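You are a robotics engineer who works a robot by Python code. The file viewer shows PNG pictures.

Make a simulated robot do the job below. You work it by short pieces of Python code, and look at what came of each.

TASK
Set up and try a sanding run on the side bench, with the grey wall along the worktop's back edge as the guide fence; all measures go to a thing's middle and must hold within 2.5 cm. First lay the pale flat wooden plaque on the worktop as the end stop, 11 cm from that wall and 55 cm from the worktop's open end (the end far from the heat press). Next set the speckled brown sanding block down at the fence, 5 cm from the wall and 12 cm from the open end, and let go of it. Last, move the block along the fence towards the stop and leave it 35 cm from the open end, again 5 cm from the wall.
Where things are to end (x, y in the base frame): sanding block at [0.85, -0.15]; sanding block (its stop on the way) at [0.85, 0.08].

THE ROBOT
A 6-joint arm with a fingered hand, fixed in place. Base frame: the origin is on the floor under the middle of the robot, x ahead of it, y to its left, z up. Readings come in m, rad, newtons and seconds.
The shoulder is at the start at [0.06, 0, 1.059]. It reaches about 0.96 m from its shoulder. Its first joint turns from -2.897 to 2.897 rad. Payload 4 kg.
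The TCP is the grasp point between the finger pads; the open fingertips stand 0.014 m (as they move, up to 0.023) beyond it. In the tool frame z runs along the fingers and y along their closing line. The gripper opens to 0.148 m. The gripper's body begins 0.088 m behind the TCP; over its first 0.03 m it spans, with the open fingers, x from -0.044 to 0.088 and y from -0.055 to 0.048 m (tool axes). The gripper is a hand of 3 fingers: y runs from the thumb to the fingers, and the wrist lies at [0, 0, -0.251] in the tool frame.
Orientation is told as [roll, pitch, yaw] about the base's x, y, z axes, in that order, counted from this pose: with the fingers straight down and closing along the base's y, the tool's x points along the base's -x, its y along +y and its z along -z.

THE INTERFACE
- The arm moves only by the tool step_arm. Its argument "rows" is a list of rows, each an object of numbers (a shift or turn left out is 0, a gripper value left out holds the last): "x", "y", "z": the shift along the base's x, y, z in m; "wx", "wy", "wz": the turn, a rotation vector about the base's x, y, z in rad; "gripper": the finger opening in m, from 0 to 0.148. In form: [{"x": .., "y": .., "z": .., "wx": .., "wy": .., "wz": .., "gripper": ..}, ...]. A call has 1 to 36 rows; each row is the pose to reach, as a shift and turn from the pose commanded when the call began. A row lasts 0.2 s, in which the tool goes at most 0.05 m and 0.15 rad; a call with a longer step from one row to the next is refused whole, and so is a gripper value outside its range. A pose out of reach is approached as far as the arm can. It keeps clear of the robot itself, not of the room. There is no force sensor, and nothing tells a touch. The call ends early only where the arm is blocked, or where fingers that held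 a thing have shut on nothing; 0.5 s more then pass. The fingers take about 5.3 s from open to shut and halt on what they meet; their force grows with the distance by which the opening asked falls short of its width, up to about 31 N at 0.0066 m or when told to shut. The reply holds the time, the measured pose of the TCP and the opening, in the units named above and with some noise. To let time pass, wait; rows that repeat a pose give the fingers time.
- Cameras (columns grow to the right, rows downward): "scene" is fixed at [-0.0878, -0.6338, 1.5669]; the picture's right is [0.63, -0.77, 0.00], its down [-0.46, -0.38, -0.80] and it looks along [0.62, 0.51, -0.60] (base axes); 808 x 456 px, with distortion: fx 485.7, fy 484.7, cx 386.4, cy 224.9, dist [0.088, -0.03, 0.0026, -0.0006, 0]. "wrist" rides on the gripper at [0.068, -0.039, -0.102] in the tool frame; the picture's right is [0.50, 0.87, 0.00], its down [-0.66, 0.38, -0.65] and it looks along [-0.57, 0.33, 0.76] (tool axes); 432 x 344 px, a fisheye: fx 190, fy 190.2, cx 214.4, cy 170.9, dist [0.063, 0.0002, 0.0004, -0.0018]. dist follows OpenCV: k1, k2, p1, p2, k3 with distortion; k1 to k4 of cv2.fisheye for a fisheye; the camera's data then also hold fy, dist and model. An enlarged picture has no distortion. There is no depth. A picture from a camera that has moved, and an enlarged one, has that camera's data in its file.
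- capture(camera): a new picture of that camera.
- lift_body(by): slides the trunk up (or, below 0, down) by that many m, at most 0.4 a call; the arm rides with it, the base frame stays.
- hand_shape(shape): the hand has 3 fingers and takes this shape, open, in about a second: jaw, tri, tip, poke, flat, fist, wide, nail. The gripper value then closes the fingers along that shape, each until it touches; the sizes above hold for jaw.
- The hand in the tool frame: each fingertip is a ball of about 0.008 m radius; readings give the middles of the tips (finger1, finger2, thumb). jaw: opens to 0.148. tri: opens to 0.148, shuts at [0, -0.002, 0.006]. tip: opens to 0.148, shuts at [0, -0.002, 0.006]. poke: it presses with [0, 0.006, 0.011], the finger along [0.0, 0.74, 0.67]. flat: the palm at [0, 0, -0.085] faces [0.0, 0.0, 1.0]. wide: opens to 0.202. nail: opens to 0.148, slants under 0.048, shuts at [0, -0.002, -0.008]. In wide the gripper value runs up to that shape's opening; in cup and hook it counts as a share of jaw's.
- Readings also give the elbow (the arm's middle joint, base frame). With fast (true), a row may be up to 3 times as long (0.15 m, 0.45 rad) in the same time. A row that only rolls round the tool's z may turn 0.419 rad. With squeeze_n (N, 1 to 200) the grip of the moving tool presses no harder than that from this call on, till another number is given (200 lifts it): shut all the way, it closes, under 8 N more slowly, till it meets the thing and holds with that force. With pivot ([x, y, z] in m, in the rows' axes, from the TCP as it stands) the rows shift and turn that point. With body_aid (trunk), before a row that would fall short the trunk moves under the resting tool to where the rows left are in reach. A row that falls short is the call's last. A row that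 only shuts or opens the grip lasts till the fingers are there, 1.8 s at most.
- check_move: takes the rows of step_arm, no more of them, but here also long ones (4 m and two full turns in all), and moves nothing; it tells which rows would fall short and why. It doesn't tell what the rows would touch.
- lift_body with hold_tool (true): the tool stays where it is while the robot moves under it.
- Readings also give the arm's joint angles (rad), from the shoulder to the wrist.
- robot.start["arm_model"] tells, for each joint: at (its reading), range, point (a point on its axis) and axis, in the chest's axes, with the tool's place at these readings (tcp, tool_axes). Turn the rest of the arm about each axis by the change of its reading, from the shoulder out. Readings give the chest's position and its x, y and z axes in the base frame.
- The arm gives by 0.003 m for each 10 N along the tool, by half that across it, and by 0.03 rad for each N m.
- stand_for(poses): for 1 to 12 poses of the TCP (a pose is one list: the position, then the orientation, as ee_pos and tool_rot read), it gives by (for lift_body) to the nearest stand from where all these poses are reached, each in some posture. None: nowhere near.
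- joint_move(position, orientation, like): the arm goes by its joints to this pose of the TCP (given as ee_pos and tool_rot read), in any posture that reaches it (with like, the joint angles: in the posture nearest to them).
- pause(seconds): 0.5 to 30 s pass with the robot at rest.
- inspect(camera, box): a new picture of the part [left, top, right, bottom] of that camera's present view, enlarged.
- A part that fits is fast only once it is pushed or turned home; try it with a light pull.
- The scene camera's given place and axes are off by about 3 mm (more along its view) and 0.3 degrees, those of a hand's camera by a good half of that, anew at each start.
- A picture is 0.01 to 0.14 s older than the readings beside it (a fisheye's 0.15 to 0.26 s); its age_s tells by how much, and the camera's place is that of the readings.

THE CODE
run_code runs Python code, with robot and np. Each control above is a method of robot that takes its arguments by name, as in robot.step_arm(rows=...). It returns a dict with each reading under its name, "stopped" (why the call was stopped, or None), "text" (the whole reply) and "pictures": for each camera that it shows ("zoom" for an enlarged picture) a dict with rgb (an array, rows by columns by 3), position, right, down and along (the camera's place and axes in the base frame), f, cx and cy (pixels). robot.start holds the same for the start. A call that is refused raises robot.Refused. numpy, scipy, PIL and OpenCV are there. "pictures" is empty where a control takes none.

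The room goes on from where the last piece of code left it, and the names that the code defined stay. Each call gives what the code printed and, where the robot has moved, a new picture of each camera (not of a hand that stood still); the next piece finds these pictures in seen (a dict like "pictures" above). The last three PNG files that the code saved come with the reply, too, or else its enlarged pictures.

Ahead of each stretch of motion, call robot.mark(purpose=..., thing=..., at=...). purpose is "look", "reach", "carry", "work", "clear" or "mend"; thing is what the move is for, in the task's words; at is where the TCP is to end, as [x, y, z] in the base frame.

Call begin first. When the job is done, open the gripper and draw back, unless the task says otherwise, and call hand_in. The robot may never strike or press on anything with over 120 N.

Request:
begin()

```text
The code runs in /workdir/runs/start0.
t: 0.0
ee_pos: [0.3915, 0.228, 1.1747]
tool_rot: [0.0, 0.0, 0.0]
grip_width: 0.1479
shape: jaw
fingertips: [[0.0707, 0.0409, 0.0065], [-0.0715, 0.0409, 0.0063], [0.0002, -0.0818, 0.0061]]
joint angles: [-0.602, 0.133, 0.0, 1.609, -0.508, 1.679, -1.477]
elbow: [0.1323, 0.0488, 1.4428]
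trunk travel left (down, up): [-0.49, 0.1]
chest position: [0.0003, -0.0002, 1.0583]
chest axes: [[1.0, 0.0004, 0.0], [-0.0004, 1.0, -0.0008], [0.0, 0.0008, 1.0]]
at 0 s; pictures: scene, wrist
```

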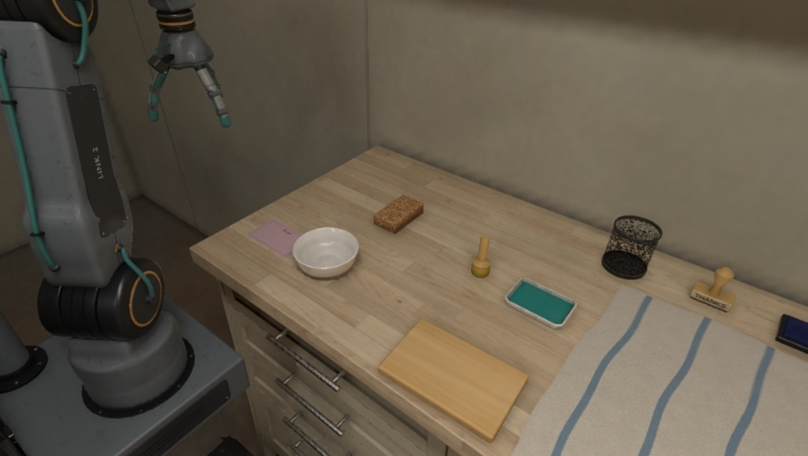

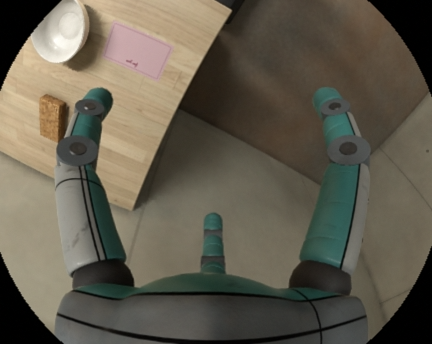

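```python
s=robot.start
print({k:v for k,v in s.items() if k not in('pictures','text')})
for k,p in s['pictures'].items():
    print(k,{a:b for a,b in p.items() if a!='rgb'})
from PIL import Image
Image.fromarray(s['pictures']['scene']['rgb']).resize((1616,912),Image.LANCZOS).save('scene.png')
Image.fromarray(s['pictures']['wrist']['rgb']).resize((1296,1032),Image.LANCZOS).save('wrist.png')
```

```text
{'stopped': None, 't': 0.0, 'ee_pos': [0.3915, 0.228, 1.1747], 'tool_rot': [0.0, 0.0, 0.0], 'grip_width': 0.1479, 'shape': 'jaw', 'fingertips': [[0.0707, 0.0409, 0.0065], [-0.0715, 0.0409, 0.0063], [0.0002, -0.0818, 0.0061]], 'joint angles': [-0.602, 0.133, 0.0, 1.609, -0.508, 1.679, -1.477], 'elbow': [0.1323, 0.0488, 1.4428], 'trunk travel left (down, up)': [-0.49, 0.1], 'chest position': [0.0003, -0.0002, 1.0583], 'chest axes': [[1.0, 0.0004, 0.0], [-0.0004, 1.0, -0.0008], [0.0, 0.0008, 1.0]], 'arm_model': {'at': [-0.60231, 0.13212, 0.0, 1.60919, -0.50807, 1.67831, -1.47707], 'range': [[-2.86234, 2.86234], [-1.46608, 2.05949], [0.0, 0.0], [0.03491, 2.56563], [-2.86234, 2.86234], [-2.86234, 2.86234], [-3.00197, 3.00197]], 'point': [[0.06, -0.0007, -0.1655], [0.06, -0.0008, 0.0005], [0.0727, 0.0079, 0.1171], [0.1332, 0.0493, 0.3843], [0.2196, 0.1086, 0.4045], [0.3918, 0.227, 0.3686], [0.3918, 0.2271, 0.2986]], 'axis': [[0.0, 0.0008, -1.0], [-0.5665, 0.824, 0.0006], [0.0, 0.0, 0.0], [-0.5665, 0.824, 0.0006], [0.8121, 0.5585, -0.1692], [-0.0813, 0.8625, -0.4994], [0.0, 0.0009, -1.0]], 'slides': [False, False, False, False, False, False, False], 'tcp': [0.3918, 0.2273, 0.1179], 'tool_axes': [[-1.0, -0.0003, 0.0], [-0.0003, 1.0, 0.0009], [0.0, 0.0009, -1.0]]}}
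scene {'position': array([-0.0878, -0.6338,  1.5669]), 'right': array([ 0.6349, -0.7726,  0.    ]), 'down': array([-0.4619, -0.3795, -0.8016]), 'along': array([ 0.6194,  0.5089, -0.5978]), 'f': 485.7, 'cx': 386.4, 'cy': 224.9, 'fy': 484.7, 'dist': array([ 0.088 , -0.03  ,  0.0026, -0.0006,  0.    ]), 'model': 'radial', 'age_s': 0.023}
wrist {'position': array([0.3244, 0.19  , 1.2776]), 'right': array([-5.000e-01,  8.661e-01,  3.000e-04]), 'down': array([0.6564, 0.3787, 0.6525]), 'along': array([ 0.5649,  0.3264, -0.7579]), 'f': 190.0, 'cx': 214.4, 'cy': 170.9, 'fy': 190.2, 'dist': array([ 0.063 ,  0.0002,  0.0004, -0.0018]), 'model': 'fisheye', 'age_s': 0.229}
at 0 s; pictures: scene.png, wrist.png
```

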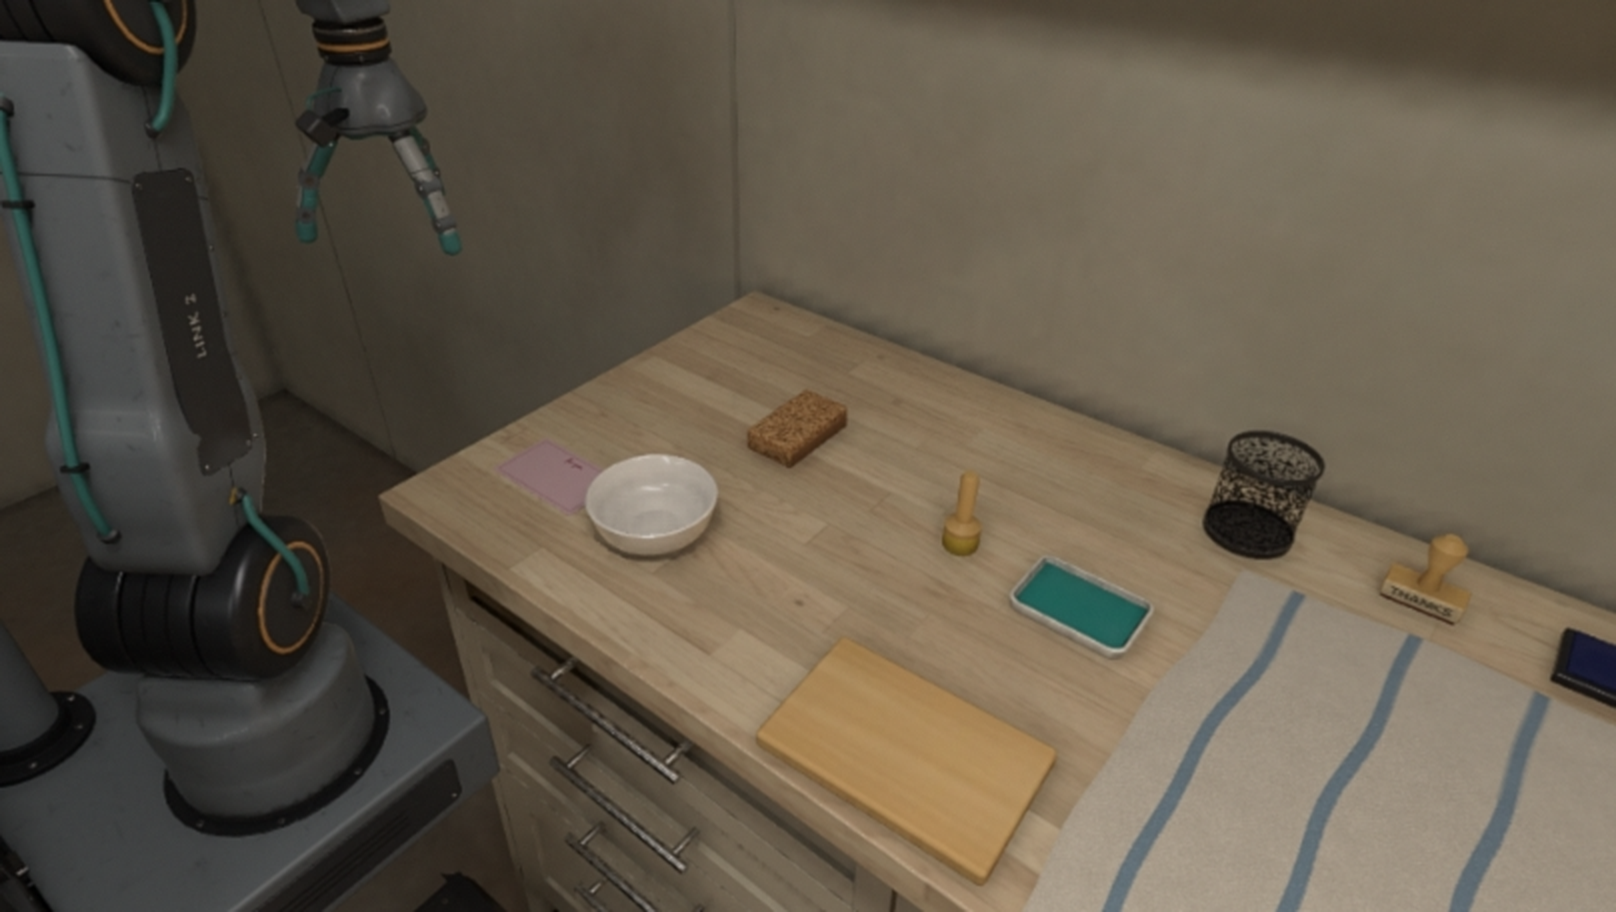

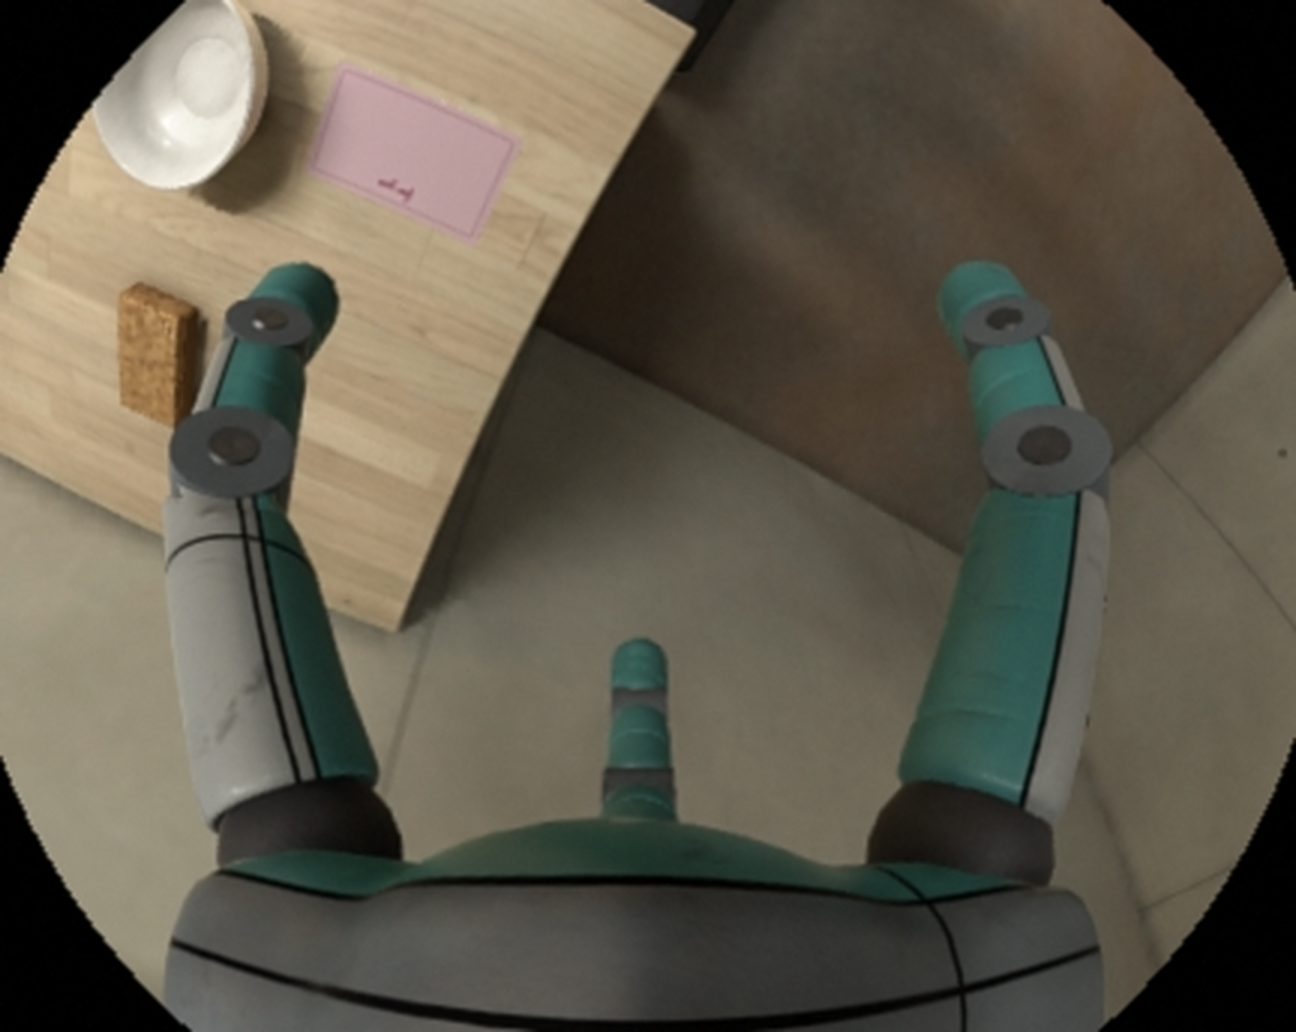

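```python
import cv2
from scipy.spatial.transform import Rotation as Rot
def KD(p):
    K=np.array([[p['f'],0,p['cx']],[0,p.get('fy',p['f']),p['cy']],[0,0,1.]])
    return K,np.array(p.get('dist',np.zeros(5)),float) if p.get('dist') is not None else np.zeros(5)
def ray(p,u,v):
    K,D=KD(p)
    pt=np.array([[[u,v]]],float)
    if p.get('model')=='fisheye': q=cv2.fisheye.undistortPoints(pt,K,D)[0,0]
    else: q=cv2.undistortPoints(pt,K,D)[0,0]
    d=q[0]*np.array(p['right'])+q[1]*np.array(p['down'])+np.array(p['along'])
    return np.array(p['position']),d/np.linalg.norm(d)
def proj(p,P):
    K,D=KD(p)
    P=np.atleast_2d(np.array(P,float))-p['position']
    C=np.stack([P@p['right'],P@p['down'],P@p['along']],1)
    if p.get('model')=='fisheye': return cv2.fisheye.projectPoints(C[None],np.zeros(3),np.zeros(3),K,D)[0][0]
    return cv2.projectPoints(C,np.zeros(3),np.zeros(3),K,D)[0][:,0]
def onz(p,u,v,z):
    o,d=ray(p,u,v); return o+d*(z-o[2])/d[2]
def tri(*rs):
    A=np.zeros((3,3));b=np.zeros(3)
    for o,d in rs:
        M=np.eye(3)-np.outer(d,d);A+=M;b+=M@o
    P=np.linalg.solve(A,b)
    return P,[float(np.linalg.norm(np.cross(P-o,d))) for o,d in rs]
S0=s['pictures']['scene'];W0=s['pictures']['wrist']
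def sc(u,v,k): return (u+.5)/k-.5,(v+.5)/k-.5
for n,a,b in [('near',(381,497),(696,32)),('far',(757,291),(398,632)),('card1',(499,469),(522,140)),('card2',(548,440),(476,243)),('card3',(570,514),(340,62)),('blk',(806,390),(174,424)),('blk2',(748,429),(186,320))]:
    print(n,tri(ray(S0,*sc(*a,2)),ray(W0,*sc(*b,3))))
Z={}
for n,b in [('plq',[360,305,550,455]),('blk',[360,180,440,245]),('right',[560,190,808,370])]:
    r=robot.inspect(camera='scene',box=b);Z[n]=r['pictures']['zoom'];print({a:(b if a!='rgb' else b.shape) for a,b in Z[n].items()})
    Image.fromarray(Z[n]['rgb']).save(n+'.png')
```

```text
near (array([0.27427447, 0.19782017, 0.90373715]), [0.0027507146934642444, 0.0027507146934641464])
far (array([0.88697678, 0.19657586, 0.90678231]), [0.0030794314805328636, 0.0030794314805329547])
card1 (array([0.38019023, 0.13958322, 0.9066367 ]), [0.0018686079079747325, 0.001868607907974901])
card2 (array([0.45133235, 0.14072858, 0.90702577]), [0.0034280387687038536, 0.0034280387687039547])
card3 (array([0.37747874, 0.01634631, 0.91147509]), [0.0041119718137226915, 0.004111971813722703])
blk (array([ 0.68372866, -0.05156348,  0.93880932]), [0.002586889860220247, 0.002586889860220462])
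blk2 (array([ 0.58375354, -0.04670686,  0.93405333]), [0.0020170953216770374, 0.0020170953216771988])
{'position': array([-0.0878, -0.6338,  1.5669]), 'right': array([ 0.6349, -0.7726,  0.    ]), 'down': array([-0.4619, -0.3795, -0.8016]), 'along': array([ 0.6194,  0.5089, -0.5978]), 'f': 1508.4, 'cx': 193.7, 'cy': -245.9, 'age_s': 0.023, 'rgb': (455, 808, 3)}
{'position': array([-0.0878, -0.6338,  1.5669]), 'right': array([ 0.6349, -0.7726,  0.    ]), 'down': array([-0.4619, -0.3795, -0.8016]), 'along': array([ 0.6194,  0.5089, -0.5978]), 'f': 3396.2, 'cx': 309.0, 'cy': 314.3, 'age_s': 0.023, 'rgb': (455, 808, 3)}
{'position': array([-0.0878, -0.6338,  1.5669]), 'right': array([ 0.6349, -0.7726,  0.    ]), 'down': array([-0.4619, -0.3795, -0.8016]), 'along': array([ 0.6194,  0.5089, -0.5978]), 'f': 1247.4, 'cx': -231.4, 'cy': 89.2, 'age_s': 0.023, 'rgb': (455, 808, 3)}
at 0 s; pictures: plq.png, blk.png, right.png
```

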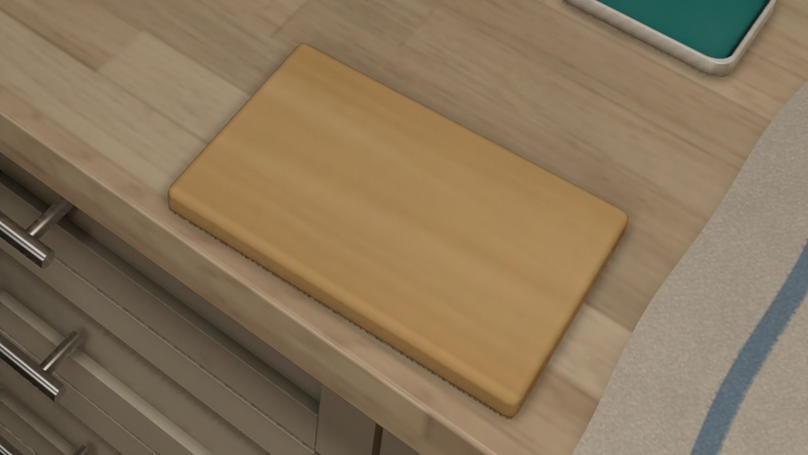

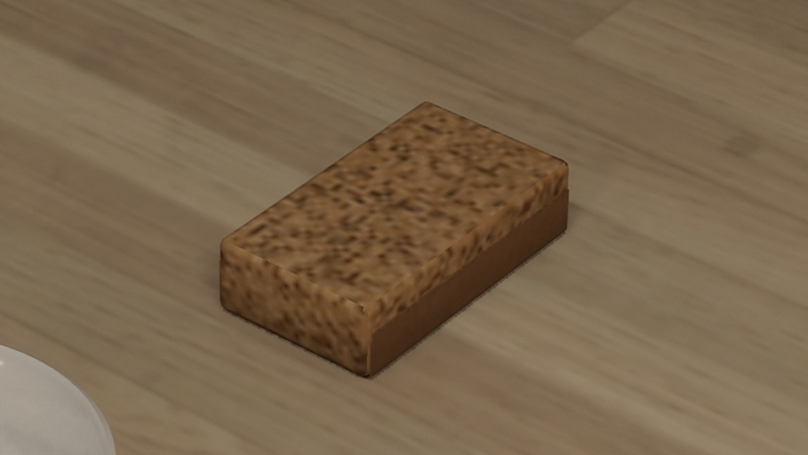

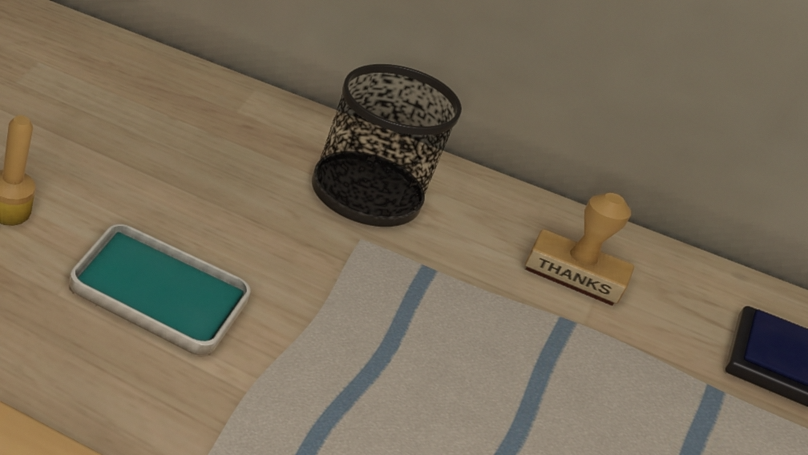

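```python
def topview(p,z,xr=(0.2,1.0),yr=(-0.8,0.3),res=0.001,name='top.png',grid=0.05):
    xs=np.arange(xr[1],xr[0],-res);ys=np.arange(yr[1],yr[0],-res)
    X,Y=np.meshgrid(xs,ys,indexing='ij')
    P=np.stack([X.ravel(),Y.ravel(),np.full(X.size,z)],1)
    uv=proj(p,P).reshape(X.shape+(2,)).astype(np.float32)
    im=cv2.remap(np.ascontiguousarray(p['rgb']),uv[...,0],uv[...,1],cv2.INTER_CUBIC)
    im[((P-p['position'])@p['along']).reshape(X.shape)<=0]=0
    ov=im.copy()
    for x in np.arange(np.ceil(xr[0]/grid)*grid,xr[1],grid):
        r=int(round((xr[1]-x)/res));cv2.line(ov,(0,r),(im.shape[1],r),(255,255,255),1);cv2.putText(im,'%.2f'%x,(2,r-2),0,0.4,(255,255,0),1);cv2.putText(ov,'%.2f'%x,(2,r-2),0,0.4,(255,255,0),1)
    for y in np.arange(np.ceil(yr[0]/grid)*grid,yr[1],grid):
        c=int(round((yr[1]-y)/res));cv2.line(ov,(c,0),(c,im.shape[0]),(255,255,255),1);cv2.putText(im,'%.2f'%y,(c+2,12),0,0.4,(255,255,0),1);cv2.putText(ov,'%.2f'%y,(c+2,12),0,0.4,(255,255,0),1)
    im=cv2.addWeighted(im,0.75,ov,0.25,0)
    Image.fromarray(im).save(name);return im
topview(S0,0.903)
np.set_printoptions(precision=4,suppress=True)
for z in (0.90,0.905):
    print(z,'far',onz(S0,*sc(757,291,2),z),'near',onz(S0,*sc(381,497,2),z),'back',onz(Z['right'],52,0,z),onz(Z['right'],808,291,z))
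    print('plq bottom',[onz(Z['plq'],*q,z) for q in [(168,209),(512,420)]])
    for h in (0.012,0.015,0.018):
        print('plq top',h,[onz(Z['plq'],*q,z+h) for q in [(165,191),(515,407),(631,213),(302,40)]])
    print('blk bottom',[onz(Z['blk'],*q,z) for q in [(221,308),(369,378),(568,230)]])
    for h in (0.025,0.03):
        print('blk top',h,[onz(Z['blk'],*q,z+h) for q in [(219,240),(369,308),(570,162),(426,99)]])
```

```text
0.9 far [0.8915 0.2018 0.9   ] near [0.2741 0.2042 0.9   ] back [ 0.8952 -0.189   0.9   ] [ 0.8965 -0.8137  0.9   ]
plq bottom [array([ 0.285, -0.31 ,  0.9  ]), array([ 0.2972, -0.5088,  0.9   ])]
plq top 0.012 [array([ 0.2858, -0.3074,  0.912 ]), array([ 0.2967, -0.509 ,  0.912 ]), array([ 0.428 , -0.5019,  0.912 ]), array([ 0.4166, -0.3006,  0.912 ])]
plq top 0.015 [array([ 0.2841, -0.3089,  0.915 ]), array([ 0.295 , -0.5096,  0.915 ]), array([ 0.4257, -0.5025,  0.915 ]), array([ 0.4143, -0.3021,  0.915 ])]
plq top 0.018 [array([ 0.2824, -0.3104,  0.918 ]), array([ 0.2932, -0.5101,  0.918 ]), array([ 0.4233, -0.5032,  0.918 ]), array([ 0.412 , -0.3036,  0.918 ])]
blk bottom [array([ 0.5875, -0.0415,  0.9   ]), array([ 0.589 , -0.1026,  0.9   ]), array([ 0.6961, -0.1037,  0.9   ])]
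blk top 0.025 [array([ 0.59 , -0.039,  0.925]), array([ 0.5919, -0.0999,  0.925 ]), array([ 0.6993, -0.1008,  0.925 ]), array([ 0.6991, -0.0396,  0.925 ])]
blk top 0.03 [array([ 0.5847, -0.0436,  0.93  ]), array([ 0.5867, -0.1041,  0.93  ]), array([ 0.6931, -0.1049,  0.93  ]), array([ 0.693 , -0.0442,  0.93  ])]
0.905 far [0.8841 0.1955 0.905 ] near [0.2714 0.1979 0.905 ] back [ 0.8879 -0.1923  0.905 ] [ 0.8891 -0.8124  0.905 ]
plq bottom [array([ 0.2822, -0.3124,  0.905 ]), array([ 0.2944, -0.5098,  0.905 ])]
plq top 0.012 [array([ 0.283 , -0.3099,  0.917 ]), array([ 0.2938, -0.5099,  0.917 ]), array([ 0.4241, -0.503 ,  0.917 ]), array([ 0.4127, -0.3031,  0.917 ])]
plq top 0.015 [array([ 0.2813, -0.3114,  0.92  ]), array([ 0.292 , -0.5105,  0.92  ]), array([ 0.4217, -0.5036,  0.92  ]), array([ 0.4104, -0.3046,  0.92  ])]
plq top 0.018 [array([ 0.2796, -0.3129,  0.923 ]), array([ 0.2903, -0.5111,  0.923 ]), array([ 0.4194, -0.5042,  0.923 ]), array([ 0.4081, -0.3062,  0.923 ])]
blk bottom [array([ 0.5824, -0.0459,  0.905 ]), array([ 0.5839, -0.1066,  0.905 ]), array([ 0.6902, -0.1076,  0.905 ])]
blk top 0.025 [array([ 0.5847, -0.0436,  0.93  ]), array([ 0.5867, -0.1041,  0.93  ]), array([ 0.6931, -0.1049,  0.93  ]), array([ 0.693 , -0.0442,  0.93  ])]
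blk top 0.03 [array([ 0.5794, -0.0483,  0.935 ]), array([ 0.5814, -0.1082,  0.935 ]), array([ 0.687 , -0.1091,  0.935 ]), array([ 0.6869, -0.0489,  0.935 ])]
at 0 s; pictures: top.png
```

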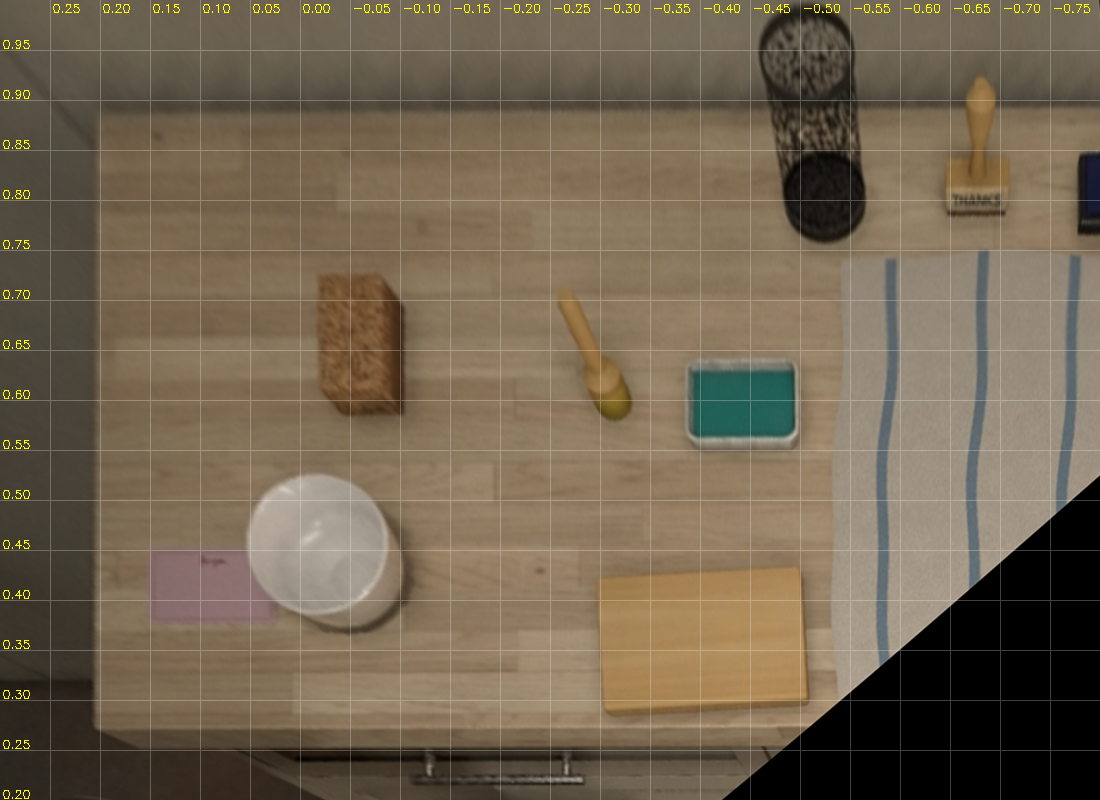

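```python
for n,b in [('brush',[450,225,600,335]),('hand',[120,0,260,140]),('corner',[330,110,450,190])]:
    r=robot.inspect(camera='scene',box=b);Z[n]=r['pictures']['zoom']
    Image.fromarray(Z[n]['rgb']).save(n+'.png')
AM=s['arm_model']
R0=np.diag([-1.,1,-1])
def FK(q,chz=1.0583,full=False):
    T=np.eye(4);pts=[]
    for i in range(7):
        a=np.array(AM['axis'][i]);p=np.array(AM['point'][i])
        pts.append((T@np.r_[p,1])[:3]+[0,0,chz])
        if np.linalg.norm(a)<.5: continue
        R=Rot.from_rotvec(a/np.linalg.norm(a)*(q[i]-AM['at'][i])).as_matrix()
        M=np.eye(4);M[:3,:3]=R;M[:3,3]=p-R@p;T=T@M
    P=(T@np.r_[AM['tcp'],1])[:3]+[0,0,chz];R=T[:3,:3]@np.array(AM['tool_axes']).T
    return (P,R,pts) if full else (P,R)
def rpy2R(e): return Rot.from_euler('xyz',e).as_matrix()@R0
def R2rpy(R): return Rot.from_matrix(R@R0.T).as_euler('xyz')
for x in (0.70,0.71,0.715,0.72,0.725,0.73):
    r=robot.stand_for(poses=[[x,-0.235,0.915,0,0,np.pi]]);print(x,np.hypot(x-.06,.235),r['text'])
```

```text
0.7 0.6817807565486136 by: None
0.71 0.6911765331664551 by: None
0.715 0.6958807369082722 by: None
0.72 0.7005890378816956 by: None
0.725 0.7053013540324448 by: None
0.73 0.7100176054155276 by: None
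at 0 s; pictures: scene, wrist, brush.png, hand.png, corner.png
```

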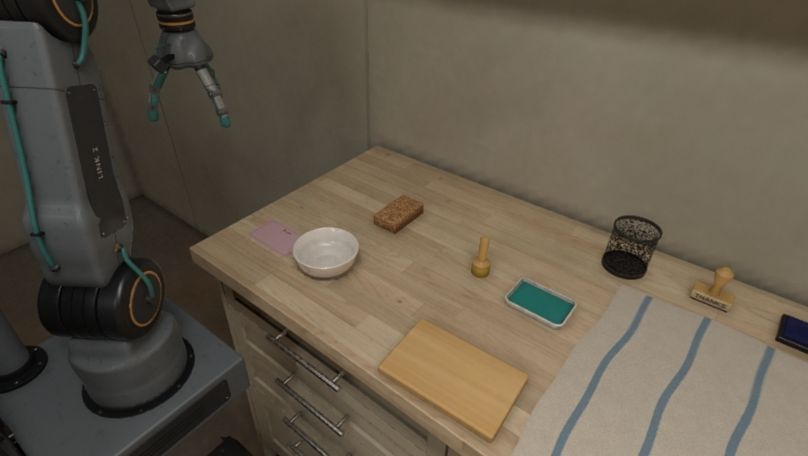

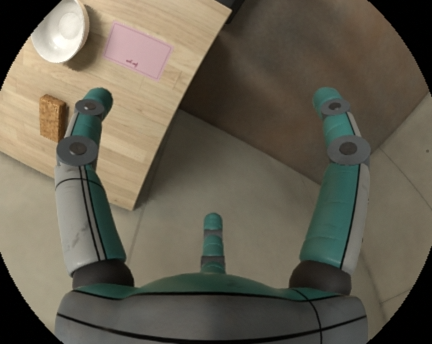

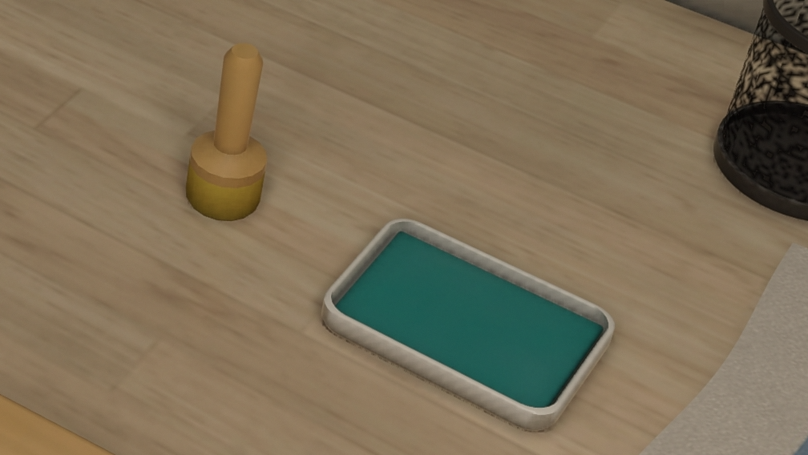

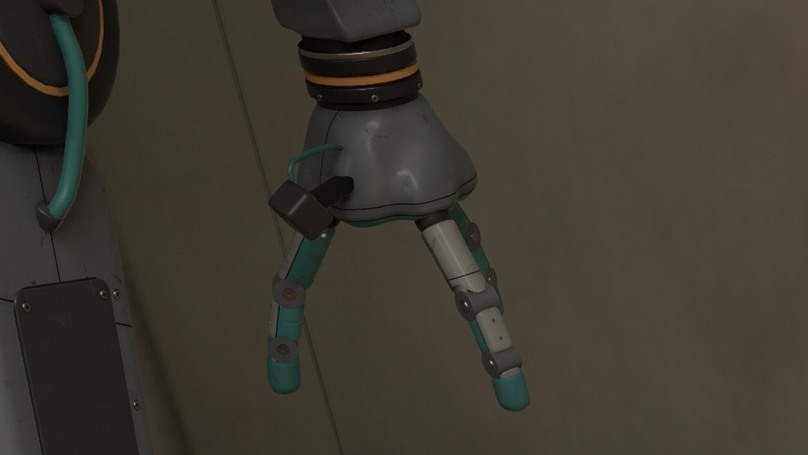

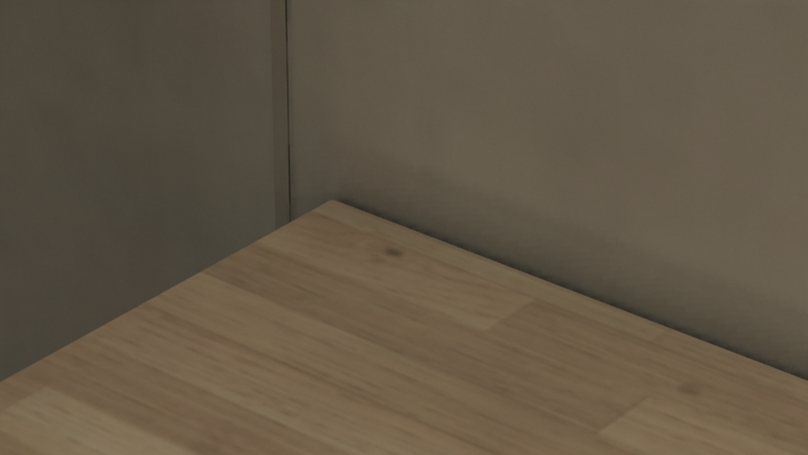

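```python
for x in (0.5,0.6,0.64,0.66,0.68,0.69):
    r=robot.stand_for(poses=[[x,-0.235,0.915,0,0,np.pi]]);print(x,np.hypot(x-.06,.235),r['text'])
p0=np.array(s['ee_pos'])
def row(dp,w=(0,0,0),g=None):
    d=dict(zip(['x','y','z','wx','wy','wz'],map(float,list(dp)+list(w))))
    if g is not None:d['gripper']=float(g)
    return d
for x in (0.66,0.68,0.70,0.715,0.73):
    r=robot.check_move(rows=[row((np.array([x,-0.235,0.915])-p0)/2,(0,0,-1.5)),row(np.array([x,-0.235,0.915])-p0,(0,0,-3.1))]);print(x,r['text'])
b=onz(Z['brush'],223,194,0.9);print('brush base',b,[ (h,onz(Z['brush'],243,50,0.9+h)) for h in (0.08,0.09,0.1)])
print('tray',[onz(Z['brush'],*q,0.914) for q in [(320,305),(398,214),(620,320),(546,425)]])
print('cup',onz(Z['right'],369,188,0.9))
```

```text
0.5 0.49882361612096915 by: 0.0
0.6 0.5889185003037347 by: 0.0
0.64 0.6257994886543133 by: 0.0
0.66 0.6443795465407015 by: 0.0
0.68 0.6630422309325403 by: 0.0
0.69 0.6724024092758739 by: None
0.66 every row is in reach
fingertips at the last pose, as now bent (base frame): [[0.733, -0.273, 0.911], [0.591, -0.279, 0.911], [0.657, -0.153, 0.911]]
0.68 every row is in reach
fingertips at the last pose, as now bent (base frame): [[0.753, -0.273, 0.911], [0.611, -0.279, 0.911], [0.677, -0.153, 0.911]]
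0.7 every row is in reach
fingertips at the last pose, as now bent (base frame): [[0.773, -0.273, 0.911], [0.631, -0.279, 0.911], [0.697, -0.153, 0.911]]
0.715 every row is in reach
fingertips at the last pose, as now bent (base frame): [[0.788, -0.273, 0.911], [0.646, -0.279, 0.911], [0.712, -0.153, 0.911]]
0.73 would fall short: row 2 (row 2: the arm is stretched; short by 0.016 m and 0.07 rad; no clear posture reaches the last pose from here; it does with the tool turned by [0.017, -0.262, 0.0] rad about the base axes; with body_aid the robot looks for a place from which the rows are in reach)
fingertips at the last pose, as now bent (base frame): [[0.803, -0.273, 0.911], [0.661, -0.279, 0.911], [0.727, -0.153, 0.911]]
brush base [ 0.6011 -0.3135  0.9   ] [(0.08, array([ 0.612 , -0.3073,  0.98  ])), (0.09, array([ 0.6001, -0.3129,  0.99  ])), (0.1, array([ 0.5882, -0.3184,  1.    ]))]
tray [array([ 0.5499, -0.3922,  0.914 ]), array([ 0.6271, -0.3916,  0.914 ]), array([ 0.6267, -0.5003,  0.914 ]), array([ 0.5474, -0.5002,  0.914 ])]
cup [ 0.8081 -0.5259  0.9   ]
at 0 s; pictures: scene, wrist
```

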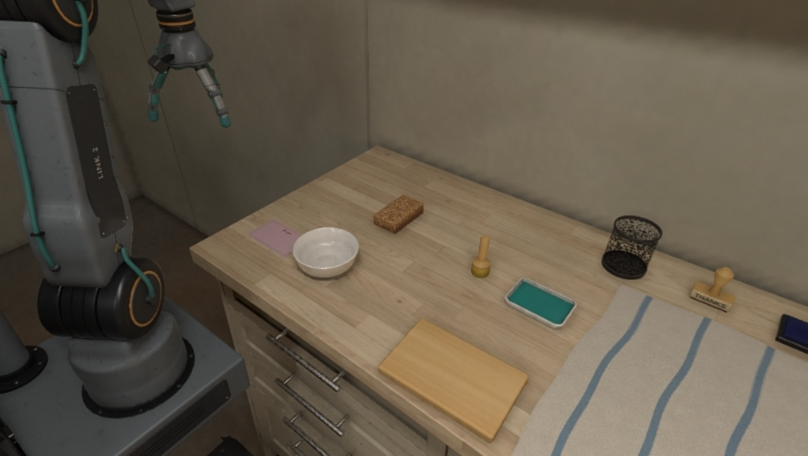

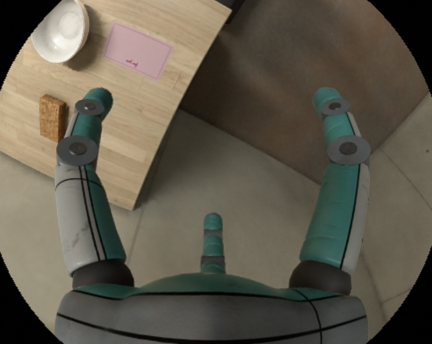

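```python
tcp=np.array(s['ee_pos'])
for nm,ang,pts in [('f1',150,[(289,293),(283,350),(284,378)]),('thumb',-90,[(437,222),(476,303),(503,362),(512,394)])]:
    e=np.array([np.cos(np.radians(ang)),np.sin(np.radians(ang)),0]);n=np.cross(e,[0,0,1])
    for q in pts:
        o,d=ray(Z['hand'],*q);P=o+d*((tcp-o)@n)/(d@n);print(nm,round((P-tcp)@e,4),round(tcp[2]-P[2],4))
print(proj(Z['hand'],[tcp+R0@np.array(f) for f in s['fingertips']]))
def RH(a,t):
    a=np.radians(a);t=np.radians(t)
    return Rot.from_rotvec(t*np.array([np.sin(a),-np.cos(a),0])).as_matrix()@Rot.from_euler('z',a-np.radians(150)).as_matrix()@R0
def IK(P,R,q,chz):
    q=np.array(q,float)
    for it in range(60):
        p,r=FK(q,chz);e=np.r_[P-p,0.3*Rot.from_matrix(R@r.T).as_rotvec()]
        if np.linalg.norm(e)<1e-4:break
        J=np.zeros((6,7))
        for i in (0,1,3,4,5,6):
            d=q.copy();d[i]+=1e-5;p2,r2=FK(d,chz);J[:,i]=np.r_[p2-p,0.3*Rot.from_matrix(r2@r.T).as_rotvec()]/1e-5
        dq=J.T@np.linalg.solve(J@J.T+1e-5*np.eye(6),e);q+=dq*min(1,0.2/np.abs(dq).max())
    return q,np.linalg.norm(e)
way=[(tcp,150,0),([0.356,-0.381,1.02],-27,0),([0.356,-0.381,0.915],-27,0),([0.37,-0.37,1.03],-27,0),([0.70,-0.23,1.03],-30,0),([0.715,-0.23,0.915],-30,0),([0.78,-0.32,0.935],-30,33),([0.74,-0.25,1.02],-40,40),([0.642,-0.06,1.02],-90,70),([0.642,-0.055,0.953],-90,70),([0.78,0.0,0.98],-45,70),([0.855,0.08,0.953],0,70),([0.855,-0.15,0.953],0,70),([0.75,-0.12,1.08],0,60)]
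q=AM['at']
for A,B in zip(way[:-1],way[1:]):
    for u in np.linspace(0,1,9)[1:]:
        q,e=IK(np.array(A[0])*(1-u)+np.array(B[0])*u,RH(A[1]*(1-u)+B[1]*u,A[2]*(1-u)+B[2]*u),q,1.158)
        if u in(.5,1):
            pts=FK(q,1.158,True)[2];print(q.round(2),round(e,4),'elbow',pts[3].round(2),'wrist',pts[5].round(3))
```

```text
f1 0.0744 -0.042
f1 0.0863 -0.009
f1 0.0902 0.008
thumb 0.0282 -0.0804
thumb 0.0505 -0.0384
thumb 0.0657 -0.0065
thumb 0.0681 0.0129
[[298.817  373.5077]
 [500.7048 302.1114]
 [523.8772 389.7618]]
[ 0.24  0.1   0.    2.26 -0.24  0.9  -0.5 ] 0.0 elbow [ 0.14 -0.02  1.54] wrist [ 0.374 -0.077  1.348]
[ 0.91  0.56  0.    1.82 -0.23  0.88  0.38] 0.0 elbow [ 0.21 -0.19  1.47] wrist [ 0.356 -0.381  1.271]
[ 0.91  0.65  0.    1.86 -0.19  0.73  0.42] 0.0 elbow [ 0.22 -0.21  1.45] wrist [ 0.356 -0.381  1.218]
[ 0.91  0.75  0.    1.87 -0.15  0.6   0.46] 0.0 elbow [ 0.24 -0.23  1.42] wrist [ 0.356 -0.381  1.166]
[ 0.89  0.64  0.    1.86 -0.19  0.75  0.43] 0.0 elbow [ 0.23 -0.21  1.45] wrist [ 0.363 -0.375  1.223]
[ 0.87  0.54  0.    1.81 -0.24  0.92  0.41] 0.0 elbow [ 0.21 -0.18  1.47] wrist [ 0.37  -0.37   1.281]
[ 0.56  0.71  0.    1.47 -0.3   1.12  0.68] 0.0 elbow [ 0.3  -0.15  1.43] wrist [ 0.535 -0.3    1.281]
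[ 0.34  1.1   0.    0.66 -0.5   1.65  0.73] 0.0 elbow [ 0.4  -0.12  1.3 ] wrist [ 0.7   -0.23   1.281]
[ 0.34  1.18  0.    0.67 -0.45  1.53  0.78] 0.0 elbow [ 0.42 -0.13  1.27] wrist [ 0.707 -0.23   1.223]
[ 0.34  1.29  0.    0.62 -0.42  1.47  0.81] 0.0 elbow [ 0.43 -0.13  1.23] wrist [ 0.715 -0.23   1.166]
[ 0.36  1.17  0.    0.88 -0.31  0.94  1.  ] 0.0 elbow [ 0.41 -0.13  1.28] wrist [ 0.686 -0.239  1.165]
[ 0.4   1.14  0.    1.02 -0.3   0.48  1.2 ] 0.0 elbow [ 0.4  -0.14  1.29] wrist [ 0.662 -0.252  1.145]
[ 0.33  0.98  0.    1.28 -0.66  0.36  1.72] 0.0 elbow [ 0.39 -0.11  1.35] wrist [ 0.638 -0.199  1.179]
[ 0.26  0.84  0.    1.46 -1.08  0.39  2.25] 0.0 elbow [ 0.37 -0.08  1.39] wrist [ 0.617 -0.146  1.212]
[-0.06  0.86  0.    1.61 -1.69  1.03  3.07] 0.0 elbow [0.38 0.02 1.39] wrist [0.604 0.031 1.164]
[-0.29  1.09  0.    1.29 -1.7   1.83  2.89] 0.0001 elbow [0.41 0.11 1.31] wrist [0.642 0.176 1.106]
[-0.3   1.16  0.    1.26 -1.69  1.81  2.94] 0.0001 elbow [0.42 0.11 1.28] wrist [0.642 0.178 1.072]
[-0.3   1.23  0.    1.22 -1.68  1.79  2.97] 0.0001 elbow [0.42 0.11 1.26] wrist [0.642 0.181 1.039]
[-0.33  1.16  0.    1.33 -1.84  1.49  3.07] 0.0 elbow [0.42 0.12 1.28] wrist [0.621 0.19  1.052]
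[-0.29  1.11  0.    1.42 -2.09  1.18  3.22] 0.0 elbow [0.41 0.11 1.3 ] wrist [0.613 0.167 1.066]
[-0.24  1.1   0.    1.52 -2.55  0.97  3.52] 0.0 elbow [0.42 0.09 1.3 ] wrist [0.6   0.13  1.052]
[-0.14  1.14  0.    1.46 -3.14  0.8   3.86] 0.0 elbow [0.43 0.05 1.29] wrist [0.619 0.08  1.039]
[ 0.06  1.14  0.    1.48 -3.44  0.81  4.02] 0.0 elbow [ 0.43 -0.02  1.29] wrist [ 0.619 -0.035  1.039]
[ 0.26  1.17  0.    1.39 -3.75  0.77  4.22] 0.0 elbow [ 0.42 -0.1   1.28] wrist [ 0.619 -0.15   1.039]
[ 0.25  0.92  0.    1.66 -3.74  0.7   4.25] 0.0 elbow [ 0.38 -0.09  1.37] wrist [ 0.575 -0.135  1.122]
[ 0.25  0.68  0.    1.84 -3.77  0.54  4.37] 0.0 elbow [ 0.33 -0.07  1.44] wrist [ 0.533 -0.12   1.205]
at 0 s; pictures: none, as the robot has not moved
```

```python
CMD={'p':np.array(s['ee_pos']),'R':R0.copy()}
def prof(n,acc=0.25):
    t=np.linspace(0,1,2001);v=np.clip(np.minimum(t,1-t)/acc,0,1);v=np.sin(v*np.pi/2);c=np.cumsum(v);c=(c-c[0])/(c[-1]-c[0])
    return np.interp(np.arange(1,n+1)/n,t,c)
def plan(fn,v=0.04,w=0.135,acc=0.25,nmin=2):
    # fn(u)->(p,R,g); resample by effort with soft start and end
    us=np.linspace(0,1,201);ps=[fn(u) for u in us]
    d=[max(np.linalg.norm(b[0]-a[0])/v,Rot.from_matrix(b[1]@a[1].T).magnitude()/w,1e-9) for a,b in zip(ps[:-1],ps[1:])]
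    c=np.r_[0,np.cumsum(d)];n=max(nmin,int(np.ceil(c[-1]/(1-2*acc*(1-2/np.pi)))))
    return [fn(u) for u in np.interp(prof(n,acc)*c[-1],c,us)]
def torows(poses): return [row(p-CMD['p'],Rot.from_matrix(R@CMD['R'].T).as_rotvec(),g) for p,R,g in poses]
LOG=[]
def run(poses,**k):
    r=robot.step_arm(rows=torows(poses),**k);print(len(poses),'rows');print(r['text'])
    if r['stopped'] is None: CMD['p'],CMD['R']=np.array(poses[-1][0]),poses[-1][1]
    else: CMD['p'],CMD['R']=np.array(r['ee_pos']),rpy2R(r['tool_rot']);print('STOPPED',r['stopped'])
    LOG.append(r);return r
def tips(r): return np.array(r['ee_pos'])+np.array(r['fingertips'])@rpy2R(r['tool_rot']).T
H=np.array([0.358,-0.385,1.01])
robot.mark(purpose='reach',thing='wooden plaque',at=[0.358,-0.385,0.915])
r=robot.lift_body(by=0.099,hold_tool=True);print(r['text'])
r=robot.hand_shape(shape='wide');print(r['text'])
pA=CMD['p'].copy()
def f(u):
    p=pA+(H-pA)*u;p[2]=pA[2]+(H[2]-pA[2])*u**1.5
    return p,RH(150-177*u,0),0.202-0.02*u
P=plan(f,acc=0.2);print(len(P),robot.check_move(rows=torows(P))['text'])
r=run(P)
```

```text
t: 2.2
ee_pos: [0.3918, 0.2275, 1.1746]
tool_rot: [-0.002, 0.0, 0.0]
grip_width: 0.1479
shape: jaw
fingertips: [[0.0707, 0.0409, 0.0065], [-0.0715, 0.0409, 0.0063], [0.0002, -0.0818, 0.0061]]
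joint angles: [-0.602, 0.183, 0.0, 1.866, -0.36, 1.286, -1.328]
elbow: [0.1496, 0.0582, 1.5385]
trunk travel left (down, up): [-0.589, 0.001]
chest position: [0.0001, 0.0003, 1.1591]
chest axes: [[1.0, 0.0, -0.0001], [0.0, 1.0, -0.0008], [0.0001, 0.0008, 1.0]]
t: 3.1
ee_pos: [0.3917, 0.2275, 1.1751]
tool_rot: [-0.002, 0.0, 0.0]
grip_width: 0.202
shape: wide
fingertips: [[0.095, 0.055, -0.0115], [-0.0949, 0.0544, -0.0123], [-0.0002, -0.1084, -0.0133]]
joint angles: [-0.602, 0.183, 0.0, 1.866, -0.36, 1.288, -1.328]
elbow: [0.1502, 0.0577, 1.5367]
trunk travel left (down, up): [-0.589, 0.001]
chest position: [0.0001, 0.0003, 1.1591]
chest axes: [[1.0, 0.0, -0.0001], [0.0, 1.0, -0.0008], [0.0001, 0.0008, 1.0]]
27 every row is in reach
fingertips at the last pose, as now bent (base frame): [[0.456, -0.435, 1.024], [0.266, -0.445, 1.024], [0.353, -0.276, 1.025]]
27 rows
t: 9.4
ee_pos: [0.3594, -0.3848, 1.0133]
tool_rot: [-0.001, -0.005, -3.088]
grip_width: 0.1806
shape: wide
fingertips: [[0.0857, 0.0496, -0.005], [-0.0857, 0.0503, -0.005], [-0.0004, -0.0989, -0.0052]]
joint angles: [0.908, 0.583, 0.0, 1.806, -0.236, 0.88, 0.38]
elbow: [0.2112, -0.1994, 1.4657]
joints allow a turn about the tool's z of: [2.618, -3.316]
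trunk travel left (down, up): [-0.589, 0.001]
chest position: [-0.0002, 0.0004, 1.1581]
chest axes: [[1.0, 0.0, -0.0002], [0.0, 1.0, 0.0004], [0.0002, -0.0004, 1.0]]
at 9 s; pictures: scene, wrist
```

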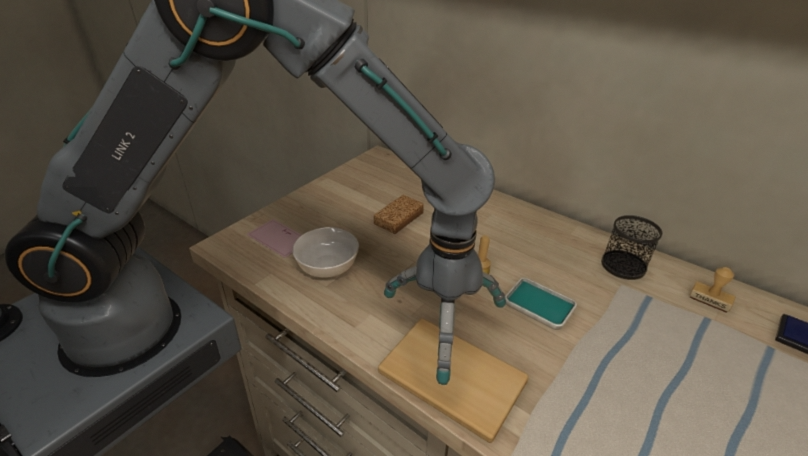

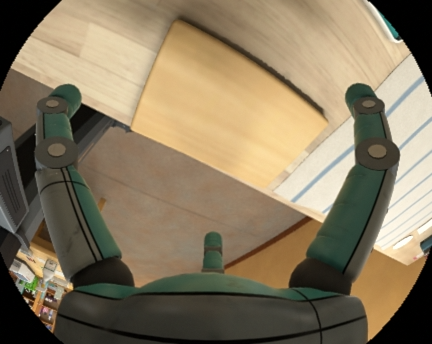

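```python
r=robot.capture(camera='wrist');W1=r['pictures']['wrist'];print(r['text']);R1=r
Image.fromarray(W1['rgb']).resize((1728,1376),Image.LANCZOS).crop((0,0,1728,1100)).save('wrist.png')
Z['h1']=robot.inspect(camera='scene',box=[350,270,550,445])['pictures']['zoom']
im=Z['h1']['rgb'].copy()
T=tips(LOG[-1]);print(T)
for u,v in proj(Z['h1'],T): cv2.circle(im,(int(round(u)),int(round(v))),2,(255,0,0),-1);print(u,v)
Image.fromarray(im).resize((1616,910),Image.LANCZOS).save('h1.png')
print(proj(W1,T)*4+1.5, Z['h1']['f'])
```

```text
taken
[[ 0.4477 -0.4297  1.0178]
 [ 0.2765 -0.4396  1.0187]
 [ 0.3537 -0.2861  1.0186]]
544.81796124432 76.31301756602214
397.88812695169685 271.7618269603378
256.6170676131188 53.220313885475704
[[1439.7041  407.7335]
 [ 863.8081  964.0928]
 [ 282.6872  409.3129]] 1288.3
at 9 s; pictures: wrist.png, h1.png
```

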